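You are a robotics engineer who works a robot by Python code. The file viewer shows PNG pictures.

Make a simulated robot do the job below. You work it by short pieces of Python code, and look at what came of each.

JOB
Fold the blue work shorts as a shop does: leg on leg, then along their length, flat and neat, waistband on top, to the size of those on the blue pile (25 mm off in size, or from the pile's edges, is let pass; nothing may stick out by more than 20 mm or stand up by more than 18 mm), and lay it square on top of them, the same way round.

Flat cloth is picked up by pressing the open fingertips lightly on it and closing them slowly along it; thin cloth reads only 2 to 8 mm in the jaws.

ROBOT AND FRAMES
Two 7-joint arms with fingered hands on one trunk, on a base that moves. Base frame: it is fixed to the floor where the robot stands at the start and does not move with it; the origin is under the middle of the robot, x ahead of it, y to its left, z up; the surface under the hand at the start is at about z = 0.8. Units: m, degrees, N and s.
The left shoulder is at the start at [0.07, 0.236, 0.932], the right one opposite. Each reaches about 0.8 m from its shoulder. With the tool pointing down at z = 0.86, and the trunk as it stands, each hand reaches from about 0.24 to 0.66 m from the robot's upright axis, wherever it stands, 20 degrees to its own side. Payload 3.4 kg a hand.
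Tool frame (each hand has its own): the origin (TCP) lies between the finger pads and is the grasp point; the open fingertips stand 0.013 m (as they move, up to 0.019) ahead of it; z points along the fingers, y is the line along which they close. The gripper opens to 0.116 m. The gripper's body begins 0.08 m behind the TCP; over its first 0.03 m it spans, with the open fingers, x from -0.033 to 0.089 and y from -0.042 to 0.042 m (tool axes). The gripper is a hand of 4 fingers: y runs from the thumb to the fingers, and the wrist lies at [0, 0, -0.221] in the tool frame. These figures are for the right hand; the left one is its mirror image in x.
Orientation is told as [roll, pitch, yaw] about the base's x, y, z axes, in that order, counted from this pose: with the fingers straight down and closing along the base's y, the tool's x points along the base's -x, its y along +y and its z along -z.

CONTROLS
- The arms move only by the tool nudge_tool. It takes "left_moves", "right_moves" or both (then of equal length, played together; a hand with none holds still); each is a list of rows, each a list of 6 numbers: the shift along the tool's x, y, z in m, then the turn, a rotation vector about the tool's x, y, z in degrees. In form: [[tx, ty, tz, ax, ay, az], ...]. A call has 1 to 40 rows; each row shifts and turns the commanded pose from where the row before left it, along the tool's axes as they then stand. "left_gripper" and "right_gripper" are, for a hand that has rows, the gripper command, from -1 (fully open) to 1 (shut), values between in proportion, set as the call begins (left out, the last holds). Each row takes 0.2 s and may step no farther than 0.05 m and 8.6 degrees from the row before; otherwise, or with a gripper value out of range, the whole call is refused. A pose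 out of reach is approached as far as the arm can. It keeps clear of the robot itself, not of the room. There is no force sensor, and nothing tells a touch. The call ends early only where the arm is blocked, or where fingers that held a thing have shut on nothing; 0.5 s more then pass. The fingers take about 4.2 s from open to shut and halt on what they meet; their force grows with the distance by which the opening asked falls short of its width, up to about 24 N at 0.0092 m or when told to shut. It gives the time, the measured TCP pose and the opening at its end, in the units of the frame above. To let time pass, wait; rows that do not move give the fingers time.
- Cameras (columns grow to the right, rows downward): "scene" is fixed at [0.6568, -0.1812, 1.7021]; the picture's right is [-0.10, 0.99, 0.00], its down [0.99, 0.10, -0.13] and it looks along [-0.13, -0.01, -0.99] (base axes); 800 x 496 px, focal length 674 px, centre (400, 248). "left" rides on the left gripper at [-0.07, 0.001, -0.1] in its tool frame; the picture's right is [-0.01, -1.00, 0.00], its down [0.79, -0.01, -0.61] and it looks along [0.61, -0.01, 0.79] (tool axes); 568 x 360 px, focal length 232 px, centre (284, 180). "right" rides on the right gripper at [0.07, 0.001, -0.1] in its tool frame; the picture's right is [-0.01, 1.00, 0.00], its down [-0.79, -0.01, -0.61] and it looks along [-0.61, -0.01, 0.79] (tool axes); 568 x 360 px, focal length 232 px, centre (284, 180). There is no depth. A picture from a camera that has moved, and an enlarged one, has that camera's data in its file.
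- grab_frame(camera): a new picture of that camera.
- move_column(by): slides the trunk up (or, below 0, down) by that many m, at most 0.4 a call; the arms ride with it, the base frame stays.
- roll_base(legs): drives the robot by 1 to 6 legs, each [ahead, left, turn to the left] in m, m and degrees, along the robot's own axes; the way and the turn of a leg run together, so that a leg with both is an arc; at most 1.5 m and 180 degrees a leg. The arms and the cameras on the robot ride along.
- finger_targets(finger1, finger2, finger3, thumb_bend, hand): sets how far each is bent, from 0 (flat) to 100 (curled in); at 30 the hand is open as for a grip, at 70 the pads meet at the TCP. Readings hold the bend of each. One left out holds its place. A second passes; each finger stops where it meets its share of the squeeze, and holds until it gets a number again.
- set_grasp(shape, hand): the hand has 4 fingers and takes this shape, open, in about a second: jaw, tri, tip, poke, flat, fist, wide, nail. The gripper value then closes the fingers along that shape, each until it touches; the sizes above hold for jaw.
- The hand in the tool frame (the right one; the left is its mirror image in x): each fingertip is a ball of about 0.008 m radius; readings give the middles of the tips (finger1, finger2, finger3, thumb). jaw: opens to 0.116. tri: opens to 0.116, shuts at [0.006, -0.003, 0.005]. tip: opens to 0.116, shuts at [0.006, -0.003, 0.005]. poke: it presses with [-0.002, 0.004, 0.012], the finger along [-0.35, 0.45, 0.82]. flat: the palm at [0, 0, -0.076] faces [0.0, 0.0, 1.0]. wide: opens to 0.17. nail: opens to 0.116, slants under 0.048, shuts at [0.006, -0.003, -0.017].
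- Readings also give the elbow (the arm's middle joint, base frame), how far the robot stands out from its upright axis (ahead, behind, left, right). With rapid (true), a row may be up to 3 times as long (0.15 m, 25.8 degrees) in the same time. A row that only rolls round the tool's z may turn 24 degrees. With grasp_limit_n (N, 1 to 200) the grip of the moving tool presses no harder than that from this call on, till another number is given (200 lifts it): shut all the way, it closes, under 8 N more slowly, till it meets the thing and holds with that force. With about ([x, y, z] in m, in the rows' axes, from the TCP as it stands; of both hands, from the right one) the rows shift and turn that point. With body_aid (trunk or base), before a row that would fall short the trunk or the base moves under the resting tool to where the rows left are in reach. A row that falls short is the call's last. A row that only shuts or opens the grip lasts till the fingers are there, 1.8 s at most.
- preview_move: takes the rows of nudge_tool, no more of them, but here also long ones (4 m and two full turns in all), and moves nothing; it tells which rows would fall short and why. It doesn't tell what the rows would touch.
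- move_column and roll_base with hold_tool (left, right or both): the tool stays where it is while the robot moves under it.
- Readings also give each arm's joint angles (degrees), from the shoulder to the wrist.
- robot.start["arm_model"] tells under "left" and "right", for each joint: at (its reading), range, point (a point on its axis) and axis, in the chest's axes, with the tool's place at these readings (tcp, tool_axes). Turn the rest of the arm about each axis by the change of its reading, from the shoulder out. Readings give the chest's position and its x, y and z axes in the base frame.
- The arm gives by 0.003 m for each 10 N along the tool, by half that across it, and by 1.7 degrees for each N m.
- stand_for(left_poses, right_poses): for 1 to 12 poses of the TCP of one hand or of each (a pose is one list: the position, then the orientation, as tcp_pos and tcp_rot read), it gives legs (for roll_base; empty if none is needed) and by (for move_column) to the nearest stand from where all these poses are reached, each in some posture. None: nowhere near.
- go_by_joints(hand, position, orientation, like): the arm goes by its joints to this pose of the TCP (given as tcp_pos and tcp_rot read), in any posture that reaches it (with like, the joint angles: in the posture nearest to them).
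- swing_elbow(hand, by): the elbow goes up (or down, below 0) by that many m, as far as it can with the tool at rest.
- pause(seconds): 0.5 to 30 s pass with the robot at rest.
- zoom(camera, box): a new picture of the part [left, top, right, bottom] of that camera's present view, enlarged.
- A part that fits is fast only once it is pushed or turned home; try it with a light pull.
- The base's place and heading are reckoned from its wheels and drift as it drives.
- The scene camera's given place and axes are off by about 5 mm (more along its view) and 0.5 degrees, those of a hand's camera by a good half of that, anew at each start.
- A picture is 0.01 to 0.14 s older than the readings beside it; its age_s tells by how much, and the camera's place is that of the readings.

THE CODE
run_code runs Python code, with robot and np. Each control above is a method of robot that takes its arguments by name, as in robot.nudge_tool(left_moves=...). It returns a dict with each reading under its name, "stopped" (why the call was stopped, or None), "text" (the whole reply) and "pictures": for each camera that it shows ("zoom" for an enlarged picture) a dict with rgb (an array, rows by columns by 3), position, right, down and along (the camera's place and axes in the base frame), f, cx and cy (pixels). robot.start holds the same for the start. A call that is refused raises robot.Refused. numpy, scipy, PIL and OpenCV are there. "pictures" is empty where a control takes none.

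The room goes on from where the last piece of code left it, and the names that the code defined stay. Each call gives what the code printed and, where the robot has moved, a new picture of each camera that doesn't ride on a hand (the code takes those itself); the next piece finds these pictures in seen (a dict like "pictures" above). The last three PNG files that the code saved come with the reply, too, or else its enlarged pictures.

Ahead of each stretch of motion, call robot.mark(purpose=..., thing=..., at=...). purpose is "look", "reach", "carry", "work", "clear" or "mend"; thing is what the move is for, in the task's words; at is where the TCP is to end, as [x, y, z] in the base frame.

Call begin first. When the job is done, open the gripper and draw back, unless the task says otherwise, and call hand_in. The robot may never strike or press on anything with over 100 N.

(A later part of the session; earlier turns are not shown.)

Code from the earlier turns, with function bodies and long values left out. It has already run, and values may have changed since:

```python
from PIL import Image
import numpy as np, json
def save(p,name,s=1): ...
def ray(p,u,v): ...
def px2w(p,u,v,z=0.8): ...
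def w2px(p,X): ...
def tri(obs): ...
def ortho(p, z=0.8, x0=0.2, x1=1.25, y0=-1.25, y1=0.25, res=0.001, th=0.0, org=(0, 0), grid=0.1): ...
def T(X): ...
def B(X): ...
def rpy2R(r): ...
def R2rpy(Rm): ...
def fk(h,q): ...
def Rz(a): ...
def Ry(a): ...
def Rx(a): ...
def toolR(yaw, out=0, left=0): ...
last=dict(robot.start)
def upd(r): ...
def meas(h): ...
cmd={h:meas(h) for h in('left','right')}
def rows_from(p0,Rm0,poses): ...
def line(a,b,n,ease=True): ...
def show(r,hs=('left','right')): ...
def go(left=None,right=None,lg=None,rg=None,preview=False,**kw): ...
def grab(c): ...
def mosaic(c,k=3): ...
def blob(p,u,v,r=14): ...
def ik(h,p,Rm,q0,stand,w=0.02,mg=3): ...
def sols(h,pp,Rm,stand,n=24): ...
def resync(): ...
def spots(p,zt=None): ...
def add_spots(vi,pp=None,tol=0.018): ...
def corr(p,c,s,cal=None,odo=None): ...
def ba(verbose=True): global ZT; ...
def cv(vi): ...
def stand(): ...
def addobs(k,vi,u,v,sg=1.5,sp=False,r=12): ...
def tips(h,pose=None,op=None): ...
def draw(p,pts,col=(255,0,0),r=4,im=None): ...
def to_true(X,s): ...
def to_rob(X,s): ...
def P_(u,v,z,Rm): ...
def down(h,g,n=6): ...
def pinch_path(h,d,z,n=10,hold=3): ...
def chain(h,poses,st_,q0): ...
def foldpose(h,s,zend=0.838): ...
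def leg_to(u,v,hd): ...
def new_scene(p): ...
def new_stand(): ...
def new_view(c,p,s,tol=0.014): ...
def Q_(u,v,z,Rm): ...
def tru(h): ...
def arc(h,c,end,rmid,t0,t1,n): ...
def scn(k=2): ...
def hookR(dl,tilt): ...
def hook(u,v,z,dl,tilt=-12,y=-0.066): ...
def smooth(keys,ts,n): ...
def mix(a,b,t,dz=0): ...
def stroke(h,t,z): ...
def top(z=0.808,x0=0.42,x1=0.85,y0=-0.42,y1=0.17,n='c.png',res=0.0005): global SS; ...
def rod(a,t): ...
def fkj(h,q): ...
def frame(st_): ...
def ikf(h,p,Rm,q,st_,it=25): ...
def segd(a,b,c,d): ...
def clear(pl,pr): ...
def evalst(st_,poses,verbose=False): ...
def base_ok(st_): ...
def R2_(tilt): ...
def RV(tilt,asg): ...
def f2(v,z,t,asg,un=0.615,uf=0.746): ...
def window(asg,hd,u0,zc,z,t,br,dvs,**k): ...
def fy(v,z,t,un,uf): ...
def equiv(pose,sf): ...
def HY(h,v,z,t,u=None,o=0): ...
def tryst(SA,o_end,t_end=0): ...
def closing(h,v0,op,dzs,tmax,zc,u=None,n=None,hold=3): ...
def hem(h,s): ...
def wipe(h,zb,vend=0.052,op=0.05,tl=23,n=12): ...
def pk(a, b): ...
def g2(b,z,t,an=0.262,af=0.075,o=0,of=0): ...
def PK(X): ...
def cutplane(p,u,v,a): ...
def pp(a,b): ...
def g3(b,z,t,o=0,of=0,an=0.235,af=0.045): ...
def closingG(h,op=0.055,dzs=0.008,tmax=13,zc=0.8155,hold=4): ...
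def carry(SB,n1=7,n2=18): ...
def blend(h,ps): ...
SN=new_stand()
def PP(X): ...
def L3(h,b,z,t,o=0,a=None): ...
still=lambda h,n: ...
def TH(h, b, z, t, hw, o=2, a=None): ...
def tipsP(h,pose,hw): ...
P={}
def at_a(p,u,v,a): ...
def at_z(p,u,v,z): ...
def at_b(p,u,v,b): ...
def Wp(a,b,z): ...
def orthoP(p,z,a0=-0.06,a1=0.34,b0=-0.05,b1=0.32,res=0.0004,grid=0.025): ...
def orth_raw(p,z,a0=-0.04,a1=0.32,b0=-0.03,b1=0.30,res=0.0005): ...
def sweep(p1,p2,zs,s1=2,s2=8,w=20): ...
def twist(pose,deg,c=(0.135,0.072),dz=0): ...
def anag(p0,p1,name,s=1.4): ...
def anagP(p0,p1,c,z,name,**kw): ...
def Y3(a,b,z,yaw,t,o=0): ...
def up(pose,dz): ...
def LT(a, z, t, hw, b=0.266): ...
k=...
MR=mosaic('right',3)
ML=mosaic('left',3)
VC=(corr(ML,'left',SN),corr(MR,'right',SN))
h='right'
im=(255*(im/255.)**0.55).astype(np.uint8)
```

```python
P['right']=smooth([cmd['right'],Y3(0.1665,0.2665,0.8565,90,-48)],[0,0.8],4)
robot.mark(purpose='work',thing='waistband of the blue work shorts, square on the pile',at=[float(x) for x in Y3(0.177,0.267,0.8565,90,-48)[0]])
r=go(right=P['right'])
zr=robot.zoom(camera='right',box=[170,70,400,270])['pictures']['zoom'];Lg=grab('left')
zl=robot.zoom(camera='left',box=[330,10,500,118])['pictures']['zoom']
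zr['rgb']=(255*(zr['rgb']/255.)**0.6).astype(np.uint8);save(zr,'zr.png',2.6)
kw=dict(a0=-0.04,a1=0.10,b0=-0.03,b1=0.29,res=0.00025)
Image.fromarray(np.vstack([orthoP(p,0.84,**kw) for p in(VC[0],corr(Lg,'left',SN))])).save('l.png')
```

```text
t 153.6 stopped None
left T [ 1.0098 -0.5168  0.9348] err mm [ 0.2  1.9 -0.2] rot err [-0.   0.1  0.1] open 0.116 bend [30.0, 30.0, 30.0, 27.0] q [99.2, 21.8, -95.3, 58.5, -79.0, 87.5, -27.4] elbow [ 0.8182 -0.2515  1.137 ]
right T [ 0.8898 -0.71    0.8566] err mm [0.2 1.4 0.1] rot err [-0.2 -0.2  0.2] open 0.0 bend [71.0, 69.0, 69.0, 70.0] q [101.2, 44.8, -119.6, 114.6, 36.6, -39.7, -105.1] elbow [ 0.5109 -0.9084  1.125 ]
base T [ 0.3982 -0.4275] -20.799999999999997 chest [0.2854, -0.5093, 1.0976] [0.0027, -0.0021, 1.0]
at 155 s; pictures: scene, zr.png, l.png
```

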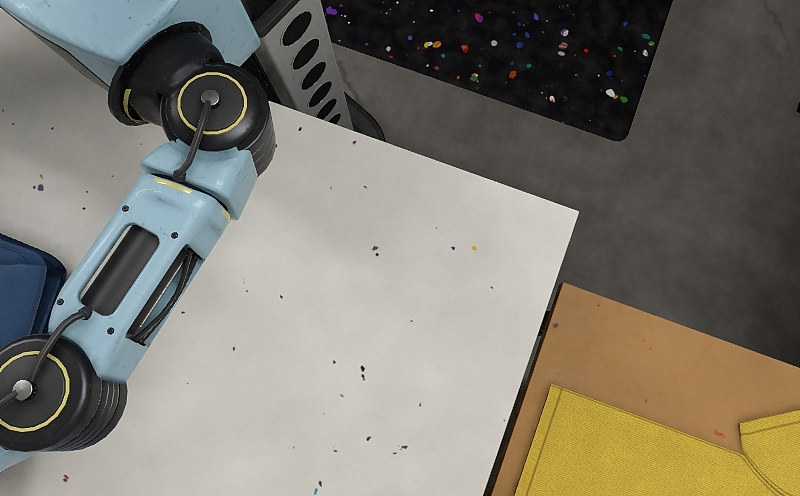

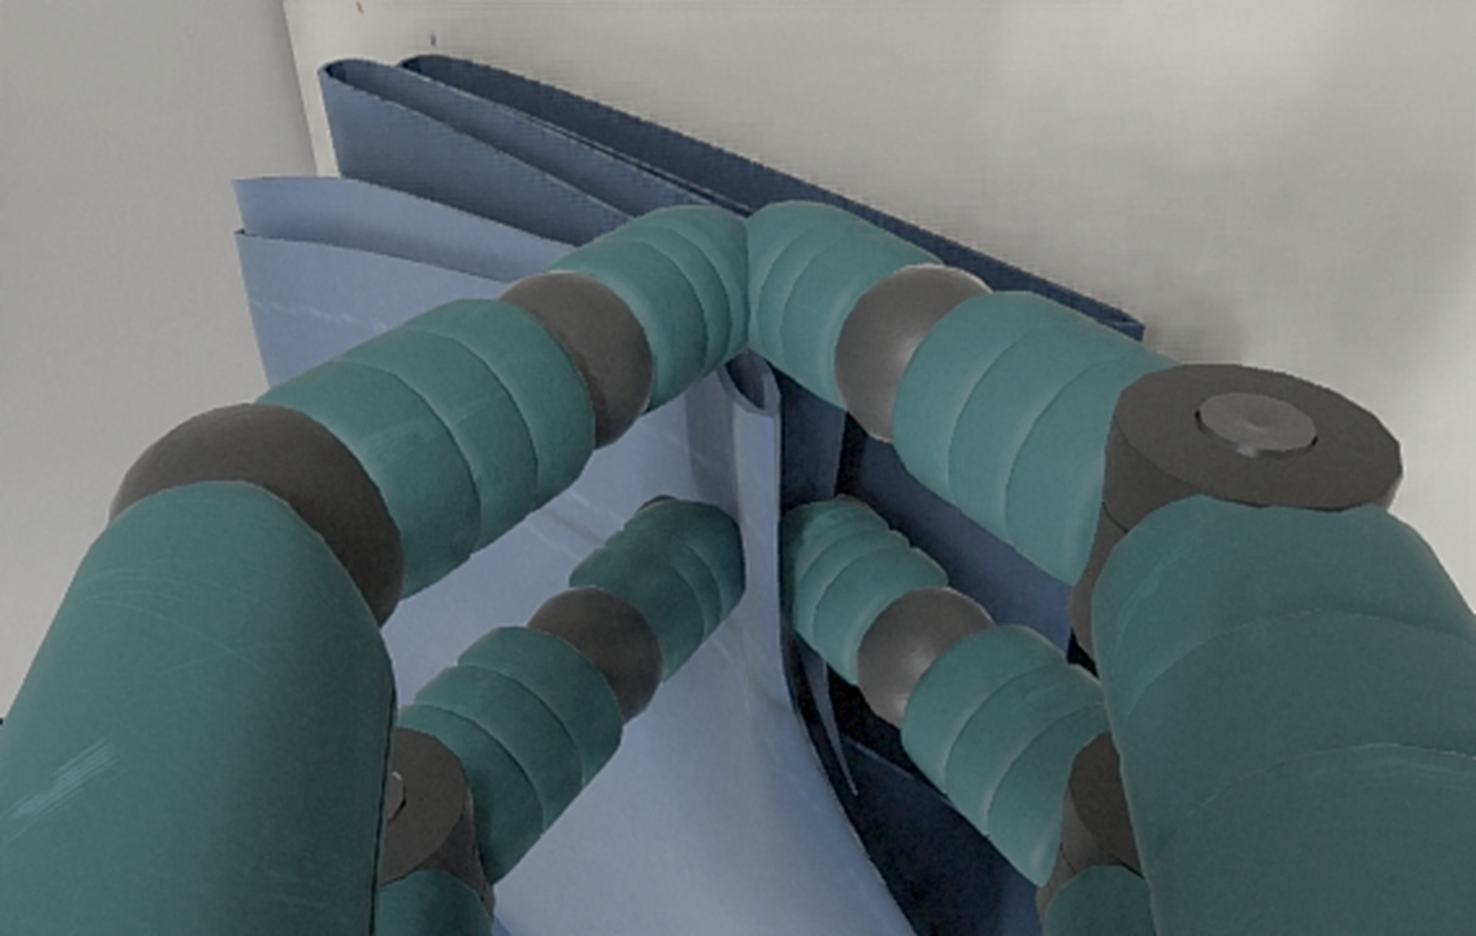

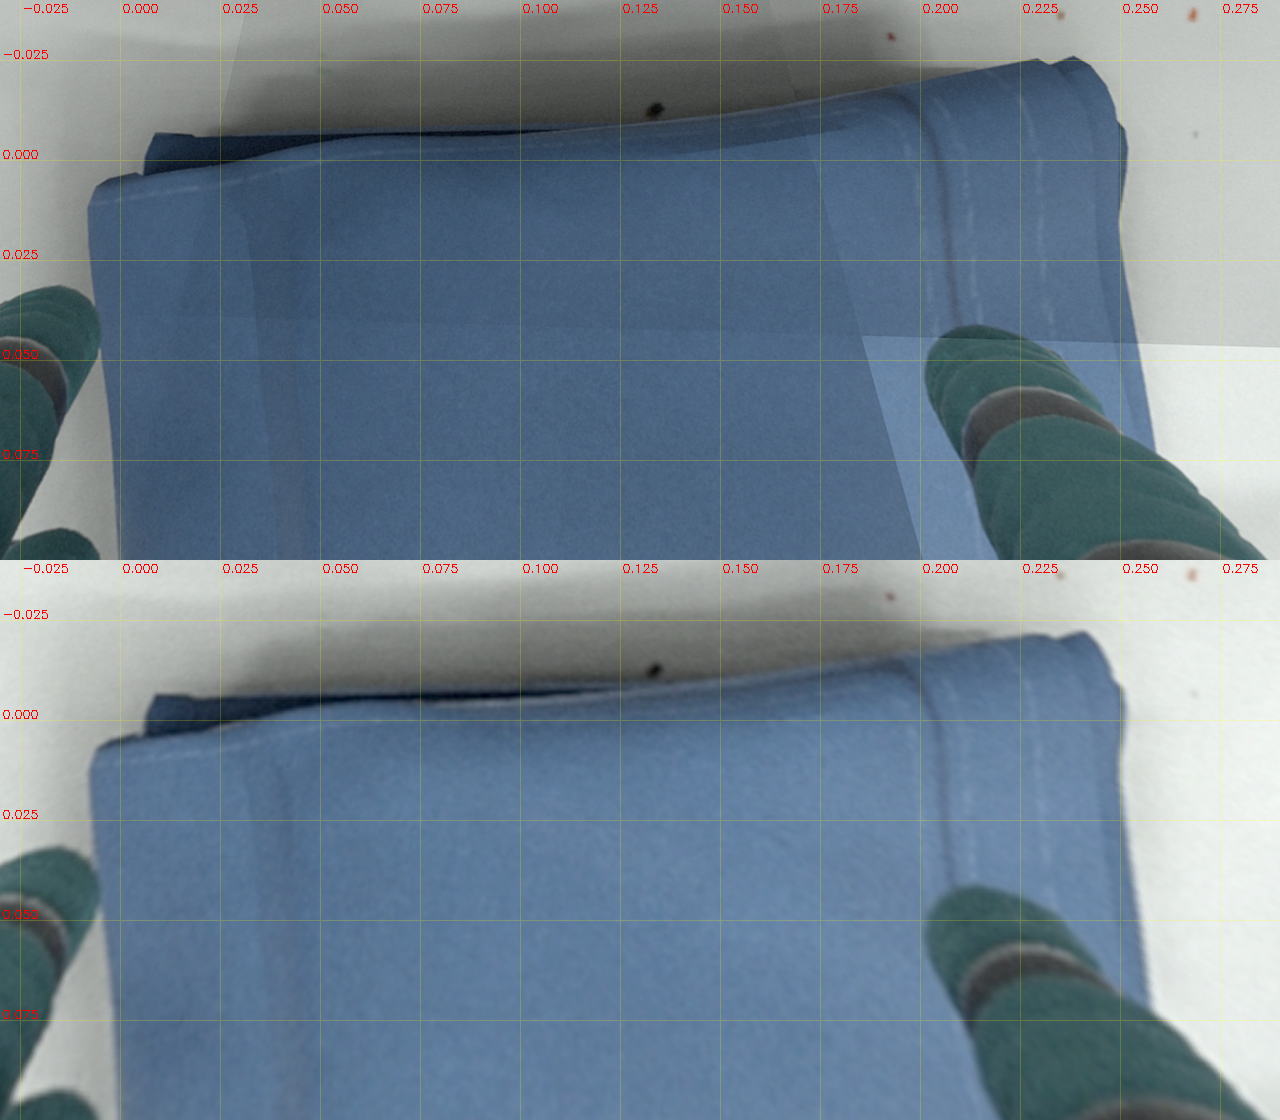

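```python
P['right']=smooth([cmd['right'],Y3(0.1805,0.2675,0.856,90,-48)],[0,1.0],5)
r=go(right=P['right'])
zr=robot.zoom(camera='right',box=[170,70,400,270])['pictures']['zoom'];Lg2=grab('left')
zrc=corr(zr,'right',SN)
zr['rgb']=(255*(zr['rgb']/255.)**0.6).astype(np.uint8);save(zr,'zr.png',2.6)
kw=dict(a0=-0.04,a1=0.32,b0=-0.03,b1=0.29,res=0.0004)
Image.fromarray(np.hstack([orthoP(p,0.84,**kw) for p in(corr(Lg,'left',SN),corr(Lg2,'left',SN))])).save('l.png')
```

```text
t 159.0 stopped None
left T [ 1.0097 -0.5168  0.9348] err mm [ 0.1  1.8 -0.2] rot err [-0.   0.1  0.1] open 0.116 bend [30.0, 30.0, 30.0, 27.0] q [99.2, 21.8, -95.3, 58.5, -79.0, 87.5, -27.4] elbow [ 0.8182 -0.2515  1.137 ]
right T [ 0.8767 -0.7119  0.8565] err mm [0.9 1.8 0.5] rot err [-0.2 -0.2  0.2] open 0.0 bend [71.0, 69.0, 69.0, 70.0] q [101.3, 47.3, -120.0, 117.6, 35.1, -40.6, -104.7] elbow [ 0.5007 -0.913   1.124 ]
base T [ 0.3982 -0.4275] -20.799999999999997 chest [0.2854, -0.5092, 1.0976] [0.0026, -0.0021, 1.0]
at 160 s; pictures: scene, zr.png, l.png
```

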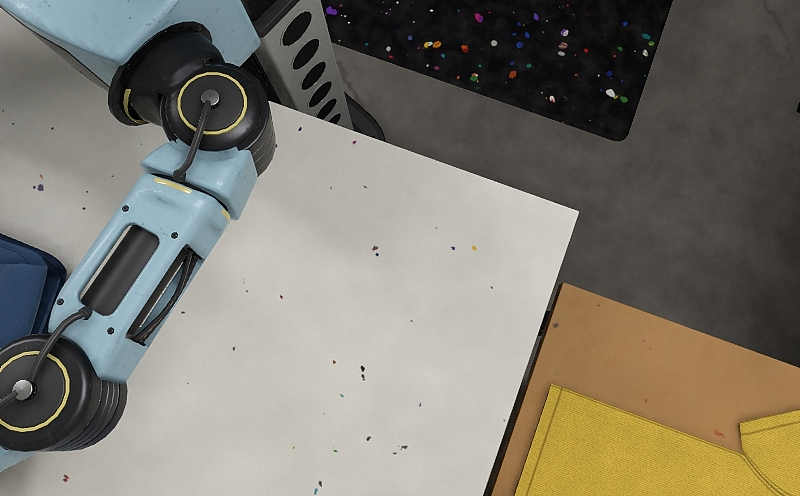

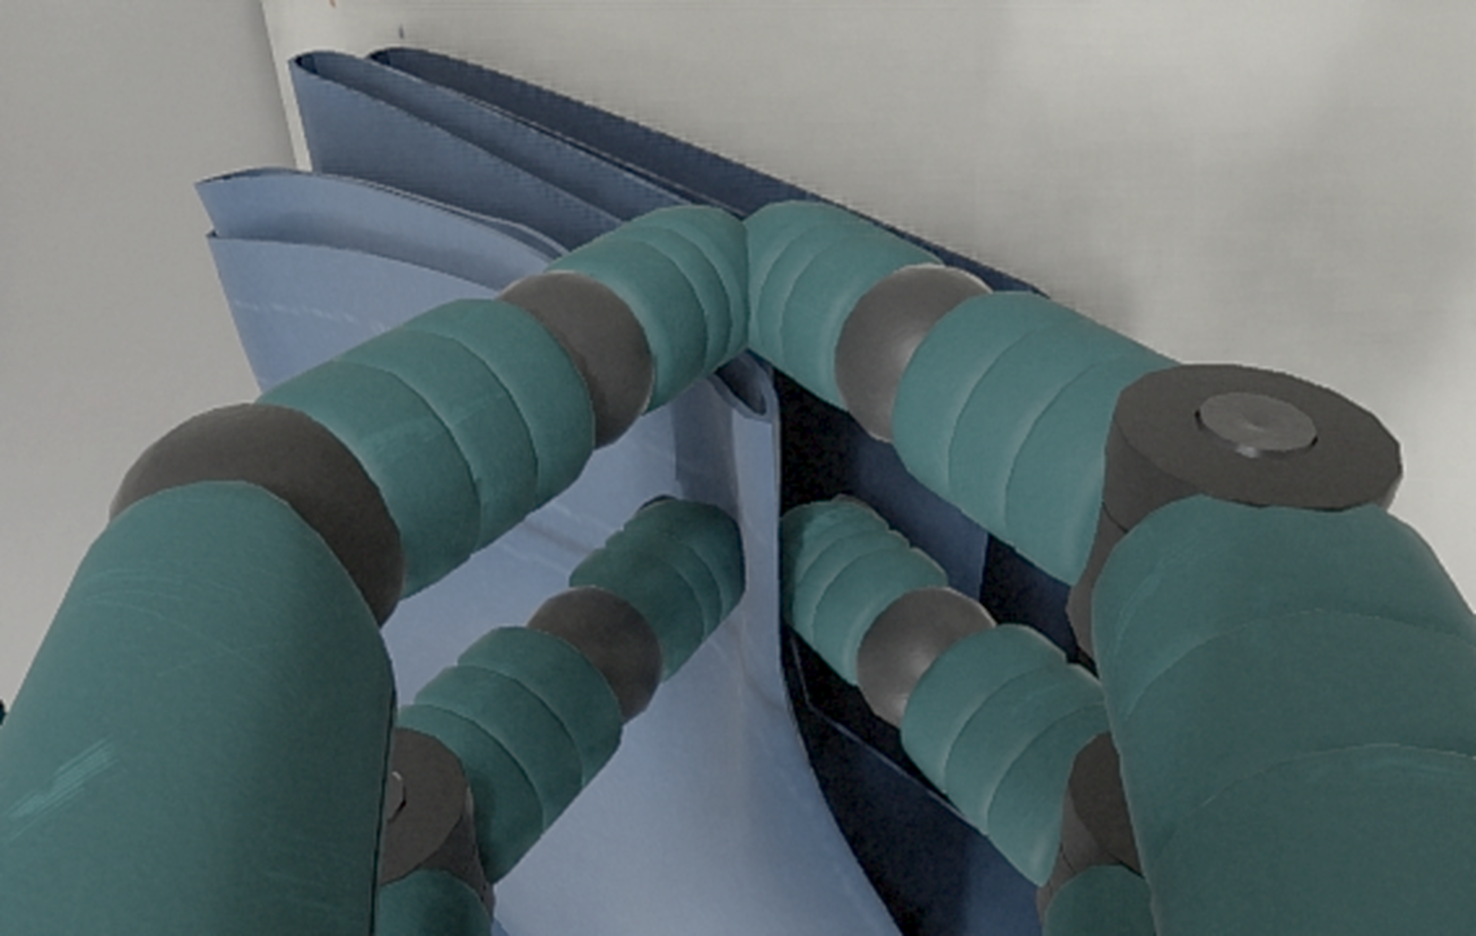

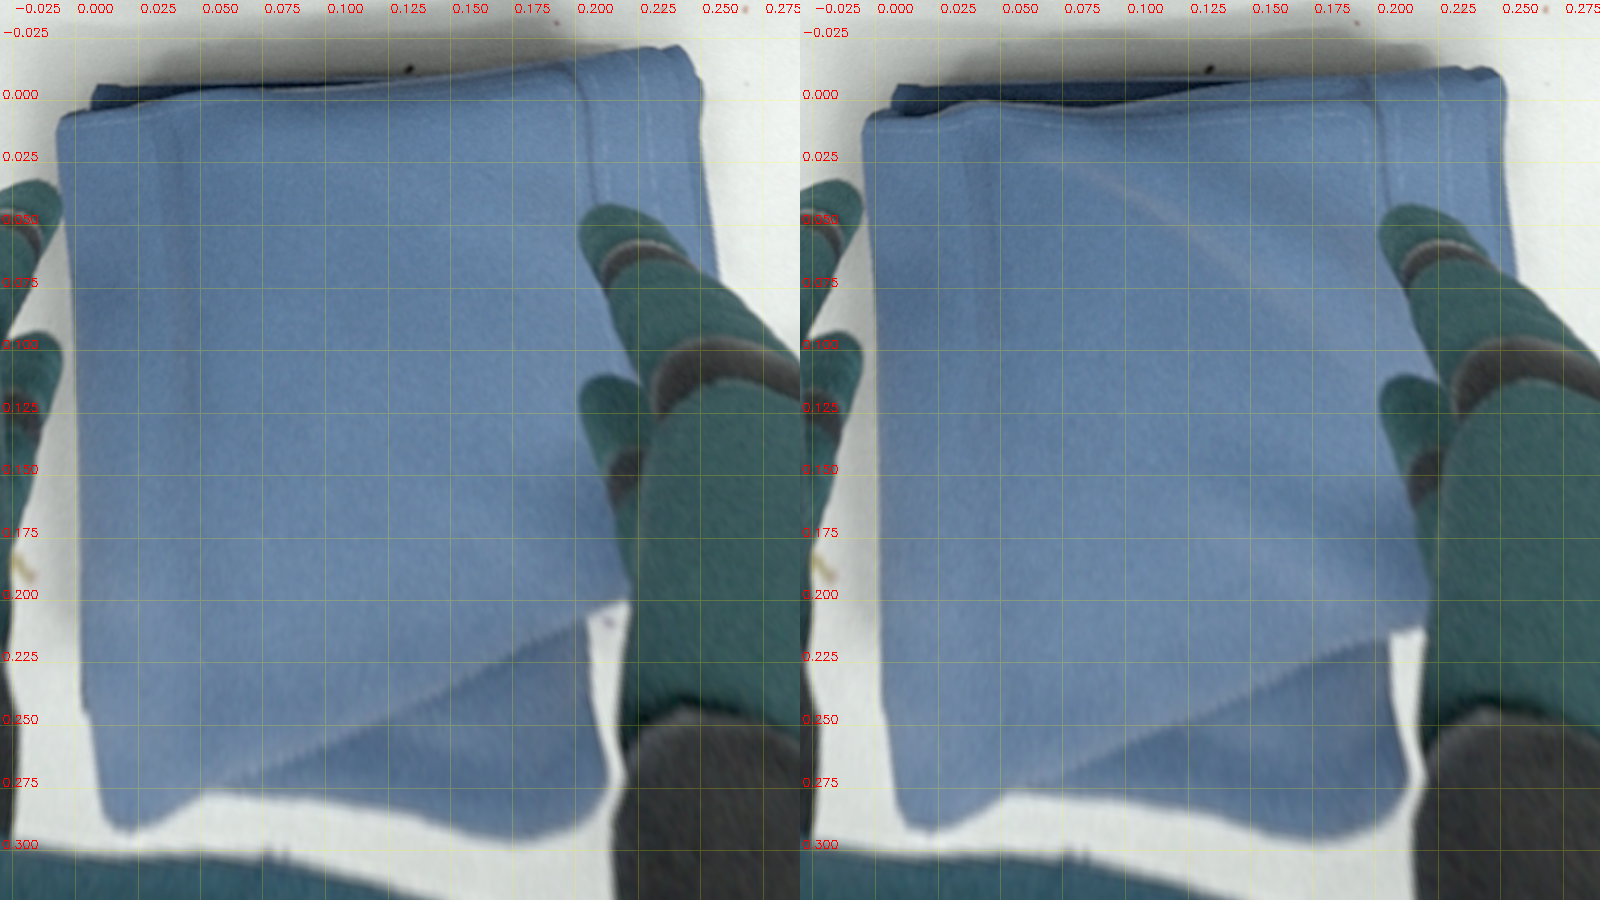

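```python
for n,(u,v) in dict(top=(208,236),low=(196,184),pile=(289,61)).items():
    print(n,[at_a(zrc,u/2.6,v/2.6,a) for a in(-0.013,-0.007,0.0)])
im=Lg2['rgb'][20:140,330:500];im=(255*(im/255.)**0.7).astype(np.uint8);Image.fromarray(im).resize((1360,960),Image.BICUBIC).save('f.png')
```

```text
top [array([-0.013 ,  0.231 ,  0.8482]), array([-0.007 ,  0.2334,  0.8498]), array([0.    , 0.236 , 0.8517])]
low [array([-0.013 ,  0.2431,  0.8474]), array([-0.007 ,  0.2451,  0.849 ]), array([0.    , 0.2475, 0.8509])]
pile [array([-0.013 ,  0.2647,  0.8202]), array([-0.007 ,  0.2662,  0.8224]), array([0.    , 0.268 , 0.8251])]
at 160 s; pictures: f.png
```

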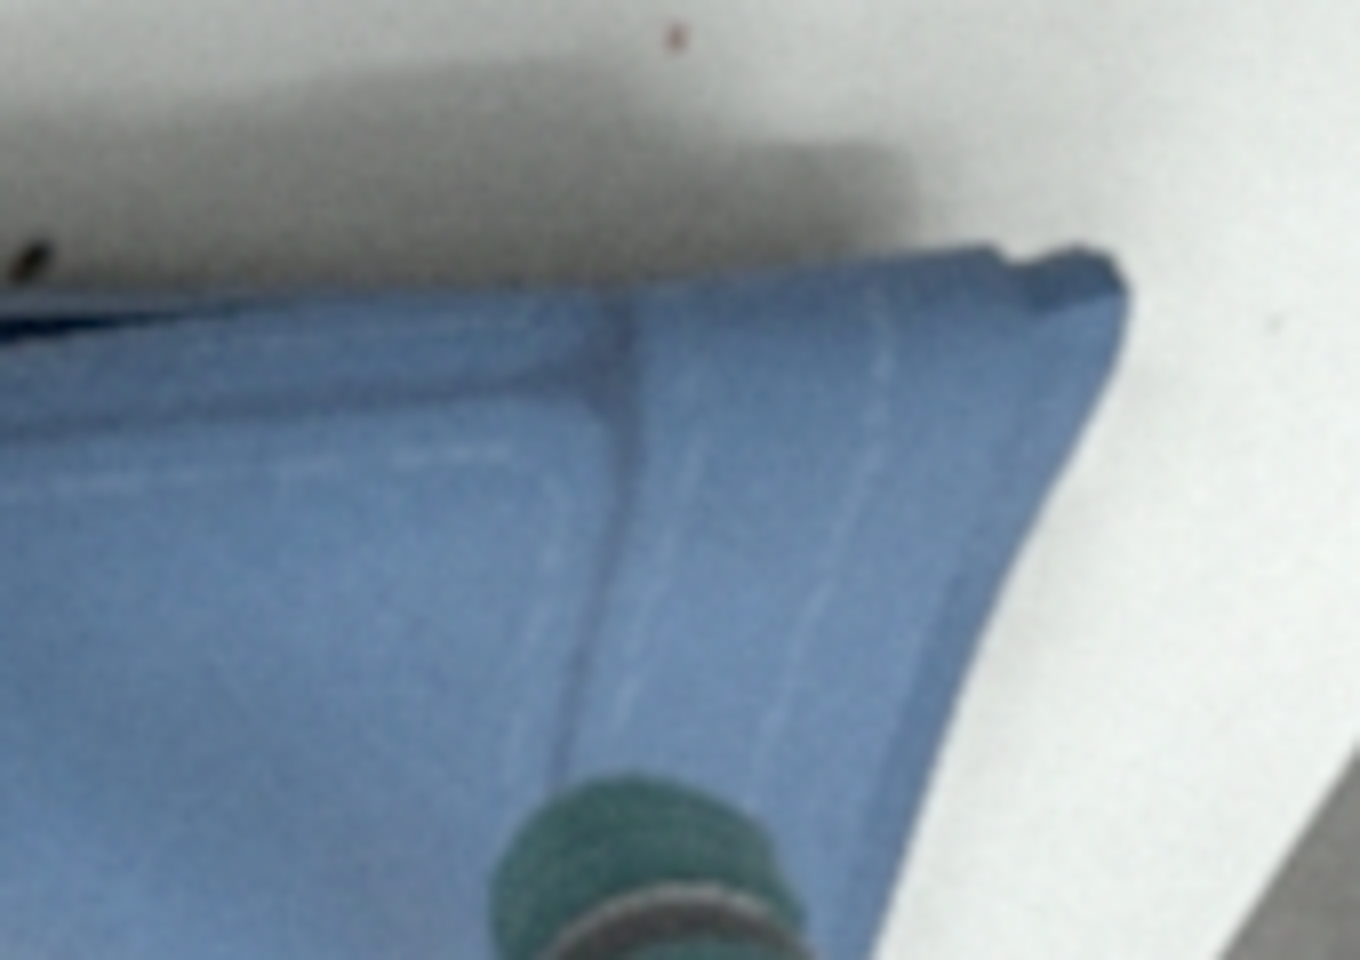

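```python
P['right']=smooth([cmd['right'],Y3(0.1805,0.2675,0.857,90,-48),Y3(0.1805,0.2675,0.861,90,-48)],[0,0.6,1.4],7)
robot.mark(purpose='clear',thing='waistband of the blue work shorts',at=[float(x) for x in Y3(0.215,0.2675,0.868,90,-48)[0]])
r=go(right=P['right'],rg=0.45)
if last['right_opening']>0.02:
    P['right']=smooth([cmd['right'],Y3(0.200,0.2675,0.862,90,-48),Y3(0.218,0.2675,0.866,90,-48)],[0,0.5,1.0],5)
    r=go(right=P['right'])
MR=mosaic('right',2);save(MR,'r.png',1.4)
ML=mosaic('left',2);save(ML,'l.png',1.4)
h='right';print(PP(to_true(meas(h)[0],SN)),[PP(to_true(t,SN)) for t in tips(h)],last[h+'_opening'])
```

```text
t 163.1 stopped None
left T [ 1.0096 -0.5168  0.9348] err mm [ 0.   1.8 -0.2] rot err [-0.   0.1  0.1] open 0.116 bend [30.0, 30.0, 30.0, 27.0] q [99.2, 21.8, -95.3, 58.4, -79.0, 87.5, -27.5] elbow [ 0.8182 -0.2515  1.137 ]
right T [ 0.8758 -0.7119  0.8615] err mm [0.1 1.8 0.5] rot err [-0.2 -0.2  0.2] open 0.0316 bend [59.0, 58.0, 59.0, 59.0] q [102.2, 47.6, -119.9, 118.1, 36.2, -40.7, -105.2] elbow [ 0.499  -0.9144  1.126 ]
base T [ 0.3982 -0.4275] -20.799999999999997 chest [0.2852, -0.5091, 1.0976] [0.0025, -0.002, 1.0]
t 164.5 stopped None
left T [ 1.0095 -0.5169  0.935 ] err mm [-0.   1.7  0. ] rot err [-0.   0.1  0.1] open 0.116 bend [30.0, 30.0, 30.0, 27.0] q [99.2, 21.8, -95.3, 58.4, -79.0, 87.5, -27.5] elbow [ 0.8172 -0.2518  1.137 ]
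right T [ 0.8386 -0.7153  0.8663] err mm [0.2 1.7 0.3] rot err [-0.2 -0.2  0.2] open 0.0316 bend [59.0, 58.0, 59.0, 59.0] q [103.4, 54.5, -121.0, 126.8, 33.6, -43.4, -105.1] elbow [ 0.4682 -0.9273  1.125 ]
base T [ 0.3982 -0.4275] -20.799999999999997 chest [0.2849, -0.5093, 1.0976] [0.0022, -0.0021, 1.0]
[0.2177 0.2659 0.8663] [array([0.2299, 0.2853, 0.8444]), array([0.2314, 0.2467, 0.8441]), array([0.1972, 0.2468, 0.881 ]), array([0.1982, 0.2853, 0.8806])] 0.0316
at 164 s; pictures: scene, r.png, l.png
```

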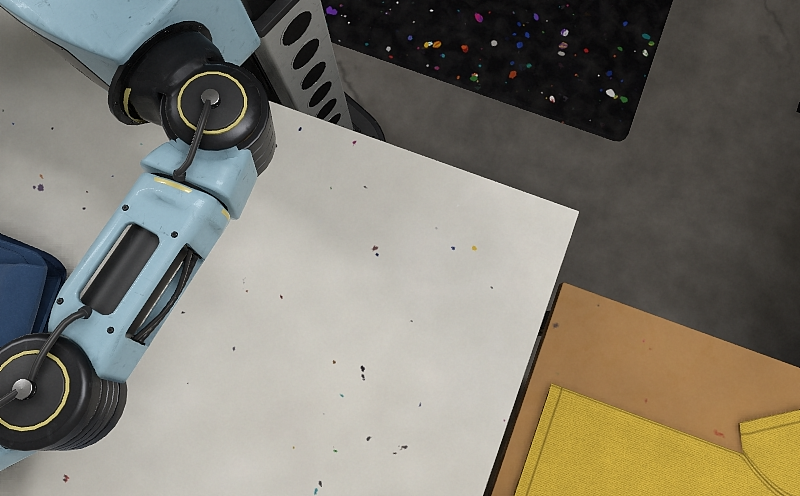

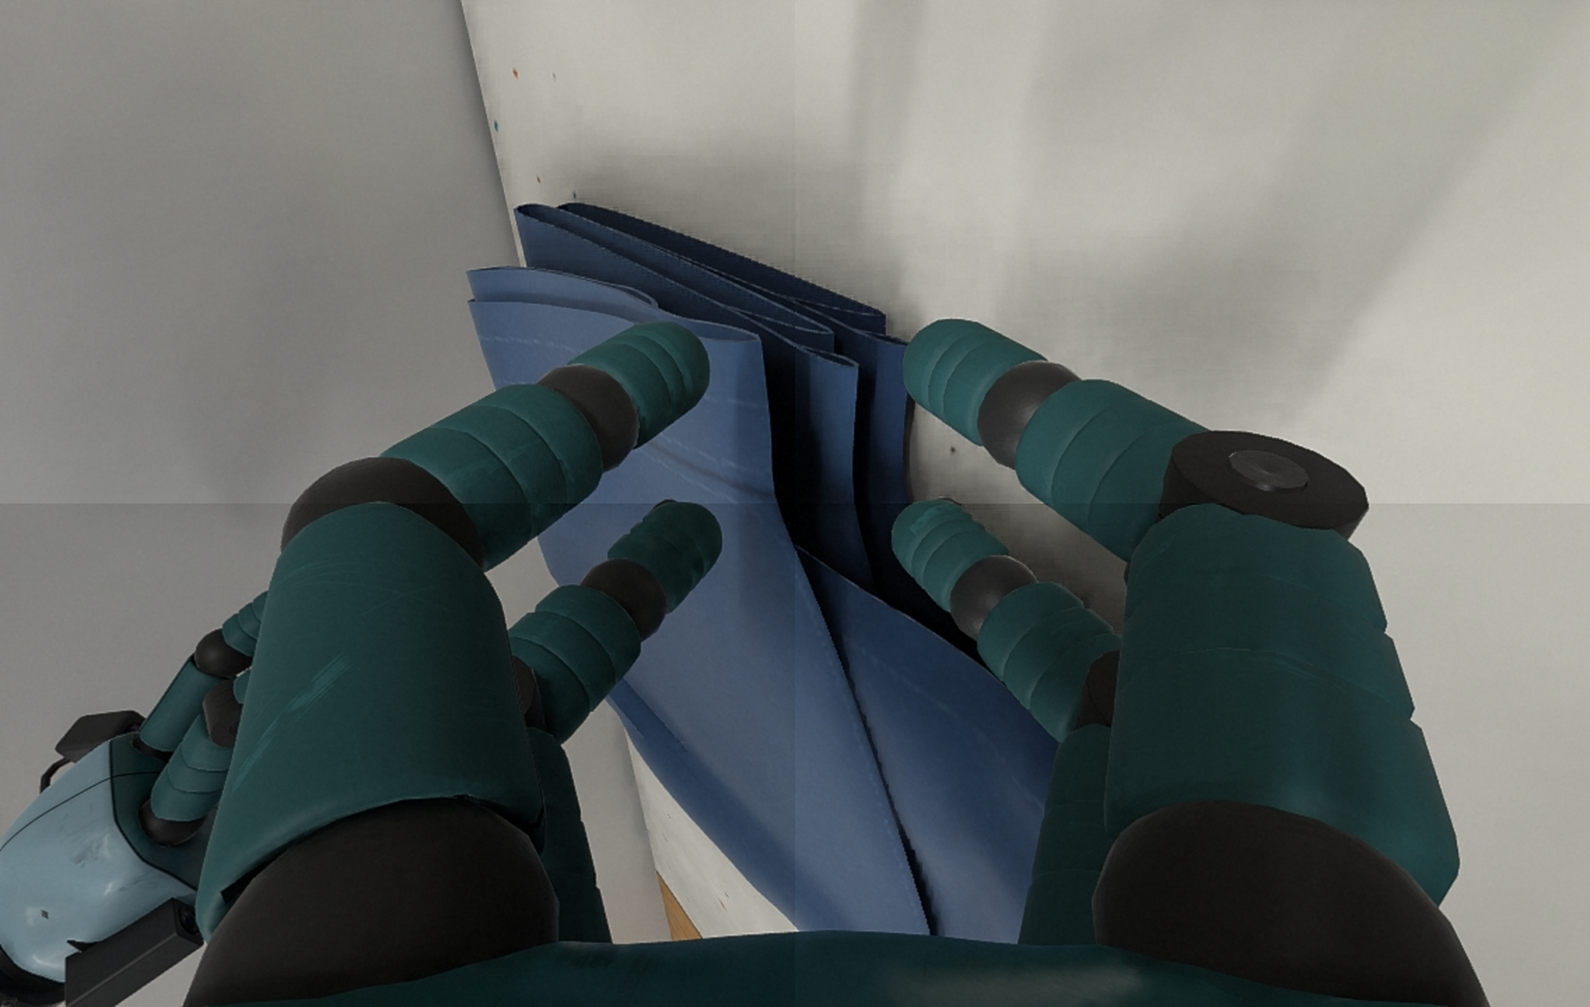

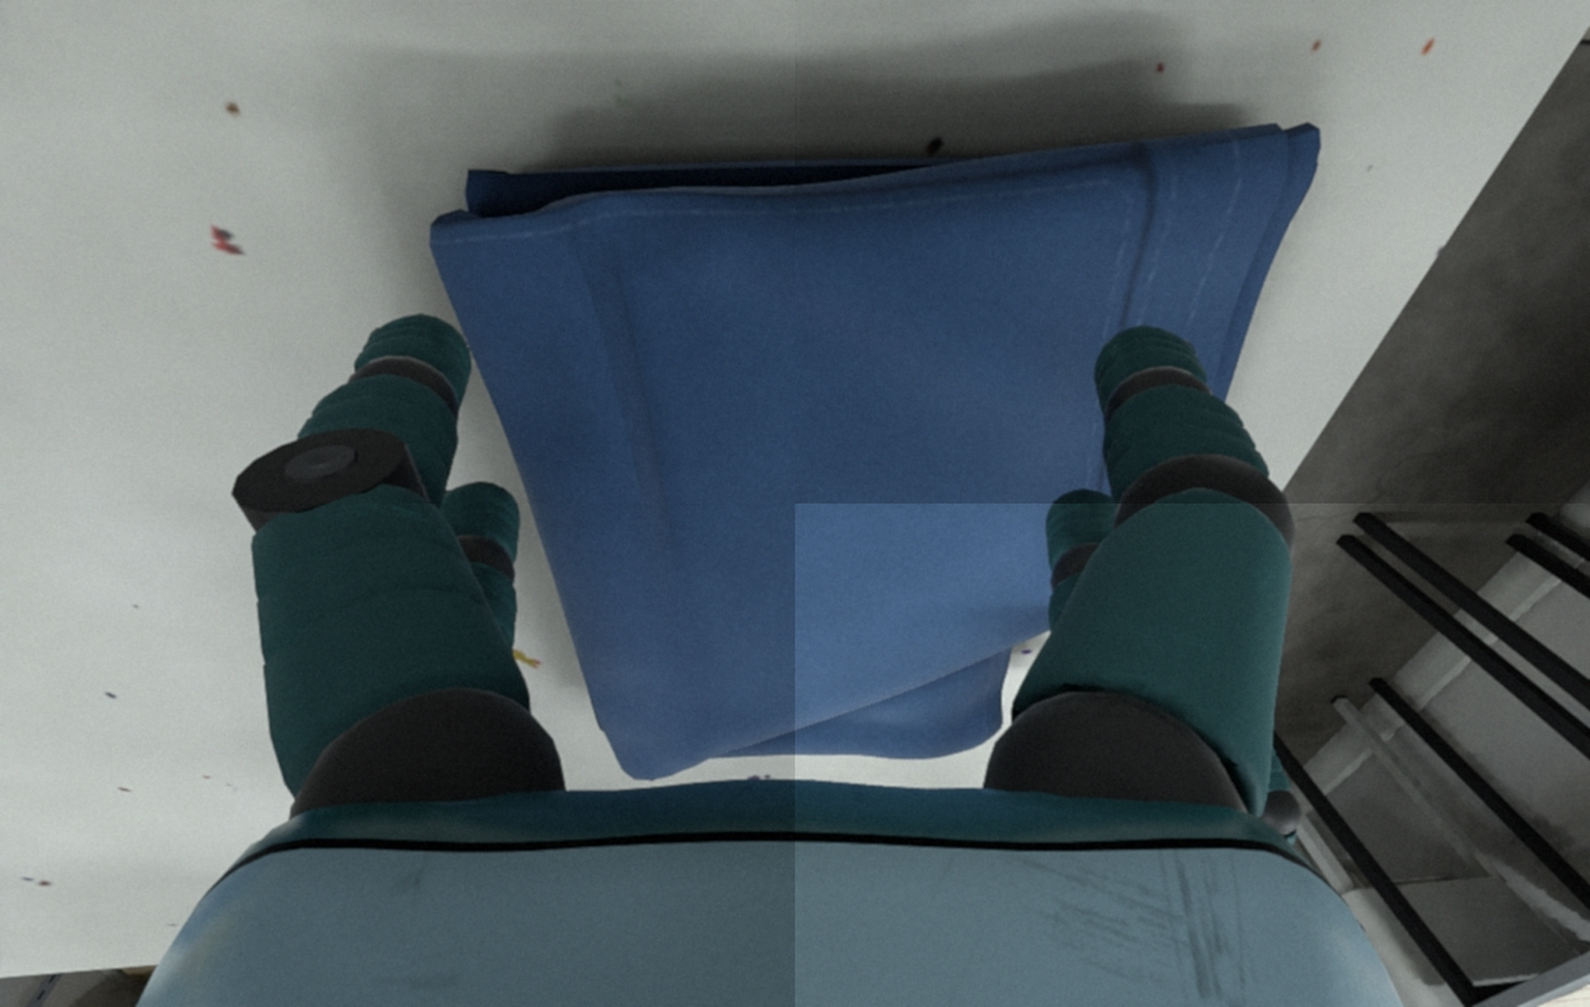

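```python
ML=mosaic('left',3);MR=mosaic('right',3)
CL=corr(ML,'left',SN);CR=corr(MR,'right',SN);VD=(CL,CR)
s=1.5/1.4
print(PP(CL['position']),PP(CR['position']))
for n,obs in dict(far_top=[(CR,469*s,301*s),(CL,1277*s,124*s)],far_low=[(CR,468*s,271*s),(CL,1310*s,123*s)]).items():
    X,e=tri(obs);print(n,PP(X),e)
for n,(u,v) in dict(corner=(760,338),seam=(776,497),pile=(857,364),fold1=(545,573),fold2=(610,700),fold3=(633,742)).items():
    print(n,[at_a(CR,u*s,v*s,a) for a in((0.175,0.18,0.185,0.19) if not n.startswith('fold') else (0.0,0.01,0.03))])
zs=np.arange(0.82,0.875,0.001)
H,C=sweep(CL,CR,zs)
bs=np.arange(0.01,0.28,0.02)
print('      ',' '.join('%7.2f'%b for b in bs))
for a in np.arange(0.0,0.30,0.02):
    print('%5.2f '%a,' '.join('%4.0f/%2.0f'%(H[int((a+0.04)/0.0005),int((b+0.03)/0.0005)]*1000,C[int((a+0.04)/0.0005),int((b+0.03)/0.0005)]*99) for b in bs))
Image.fromarray(np.hstack([orthoP(CL,0.845),orthoP(CR,0.845)])).save('o.png')
im=MR['rgb'][180:1010,460:1160];im=(255*(im/255.)**0.6).astype(np.uint8);Image.fromarray(im).rotate(-90,expand=True).resize((1660,1400),Image.LANCZOS).save('g.png')
```

```text
[-0.0424  0.0733  1.0369] [0.2836 0.3304 0.9286]
far_top [-0.0193  0.2294  0.846 ] [array([3. , 2.3]), array([ 6.4, -1.9])]
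far_low [-0.0191  0.2418  0.8428] [array([2.9, 2.1]), array([ 5.9, -1.6])]
corner [array([0.175 , 0.2723, 0.8413]), array([0.18  , 0.275 , 0.8454]), array([0.185 , 0.2776, 0.8494]), array([0.19  , 0.2803, 0.8534])]
seam [array([0.175 , 0.2262, 0.8377]), array([0.18  , 0.231 , 0.8419]), array([0.185 , 0.2358, 0.8461]), array([0.19  , 0.2406, 0.8502])]
pile [array([0.175 , 0.2558, 0.8085]), array([0.18  , 0.2593, 0.8141]), array([0.185 , 0.2627, 0.8196]), array([0.19  , 0.2661, 0.8251])]
fold1 [array([0.    , 0.0882, 0.8556]), array([0.01  , 0.0967, 0.8582]), array([0.03  , 0.1138, 0.8633])]
fold2 [array([ 0.    , -0.0374,  0.8402]), array([ 0.01  , -0.0244,  0.8434]), array([0.03  , 0.0015, 0.8496])]
fold3 [array([ 0.    , -0.0942,  0.8323]), array([ 0.01  , -0.0792,  0.8357]), array([ 0.03  , -0.0493,  0.8425])]
          0.01    0.03    0.05    0.07    0.09    0.11    0.13    0.15    0.17    0.19    0.21    0.23    0.25    0.27
 0.00   848/23  868/20  871/14  875/20  861/36  846/19  853/12  847/18  843/16  851/19  848/27  866/34  845/45  844/58
 0.02   873/34  849/20  846/24  827/-1  861/19  862/34  820/17  849/12  866/19  851/24  844/32  845/30  830/26  844/33
 0.04   853/15  825/17  867/31  833/14  863/17  836/26  862/19  865/16  865/27  856/26  821/30  831/22  830/43  844/51
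 0.06   848/40  842/23  858/17  871/15  864/17  867/19  853/22  841/24  830/26  831/46  832/38  820/16  831/32  831/39
 0.08   857/46  843/28  849/35  871/20  862/20  867/21  836/28  842/18  871/23  871/21  872/16  834/19  832/16  861/14
 0.10   857/69  857/37  850/36  850/20  868/23  845/23  844/16  827/20  838/27  872/15  868/ 9  868/20  822/22  862/12
 0.12   856/63  857/41  849/36  870/31  861/19  872/17  874/22  837/16  833/12  832/24  832/11  855/ 6  821/19  870/16
 0.14   855/62  855/39  854/34  847/37  846/22  874/18  875/22  826/11  829/22  832/29  832/51  875/14  828/24  871/17
 0.16   854/57  854/35  864/29  846/30  846/23  845/29  867/11  874/15  846/20  825/13  833/28  848/19  866/14  859/16
 0.18   832/35  833/23  846/29  846/31  846/27  846/34  846/20  824/18  826/18  847/42  846/18  823/19  848/19  838/19
 0.20   832/11  834/14  827/19  846/23  846/28  846/22  846/27  844/31  844/38  844/35  822/18  868/40  869/23  872/30
 0.22   839/17  833/12  843/ 8  875/35  871/24  845/24  844/56  844/66  844/58  844/37  839/34  840/36  841/32  845/26
 0.24   820/ 7  869/21  850/11  875/41  875/57  844/56  844/64  844/57  845/42  845/24  838/34  858/39  832/31  858/14
 0.26   830/ 6  852/13  848/27  875/42  874/71  872/82  872/71  871/47  868/39  863/35  835/22  843/26  826/27  827/16
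 0.28   820/ 9  822/14  842/19  838/24  869/26  869/50  870/68  869/76  867/62  838/36  870/20  869/20  826/17  875/11
at 164 s; pictures: o.png, g.png
```

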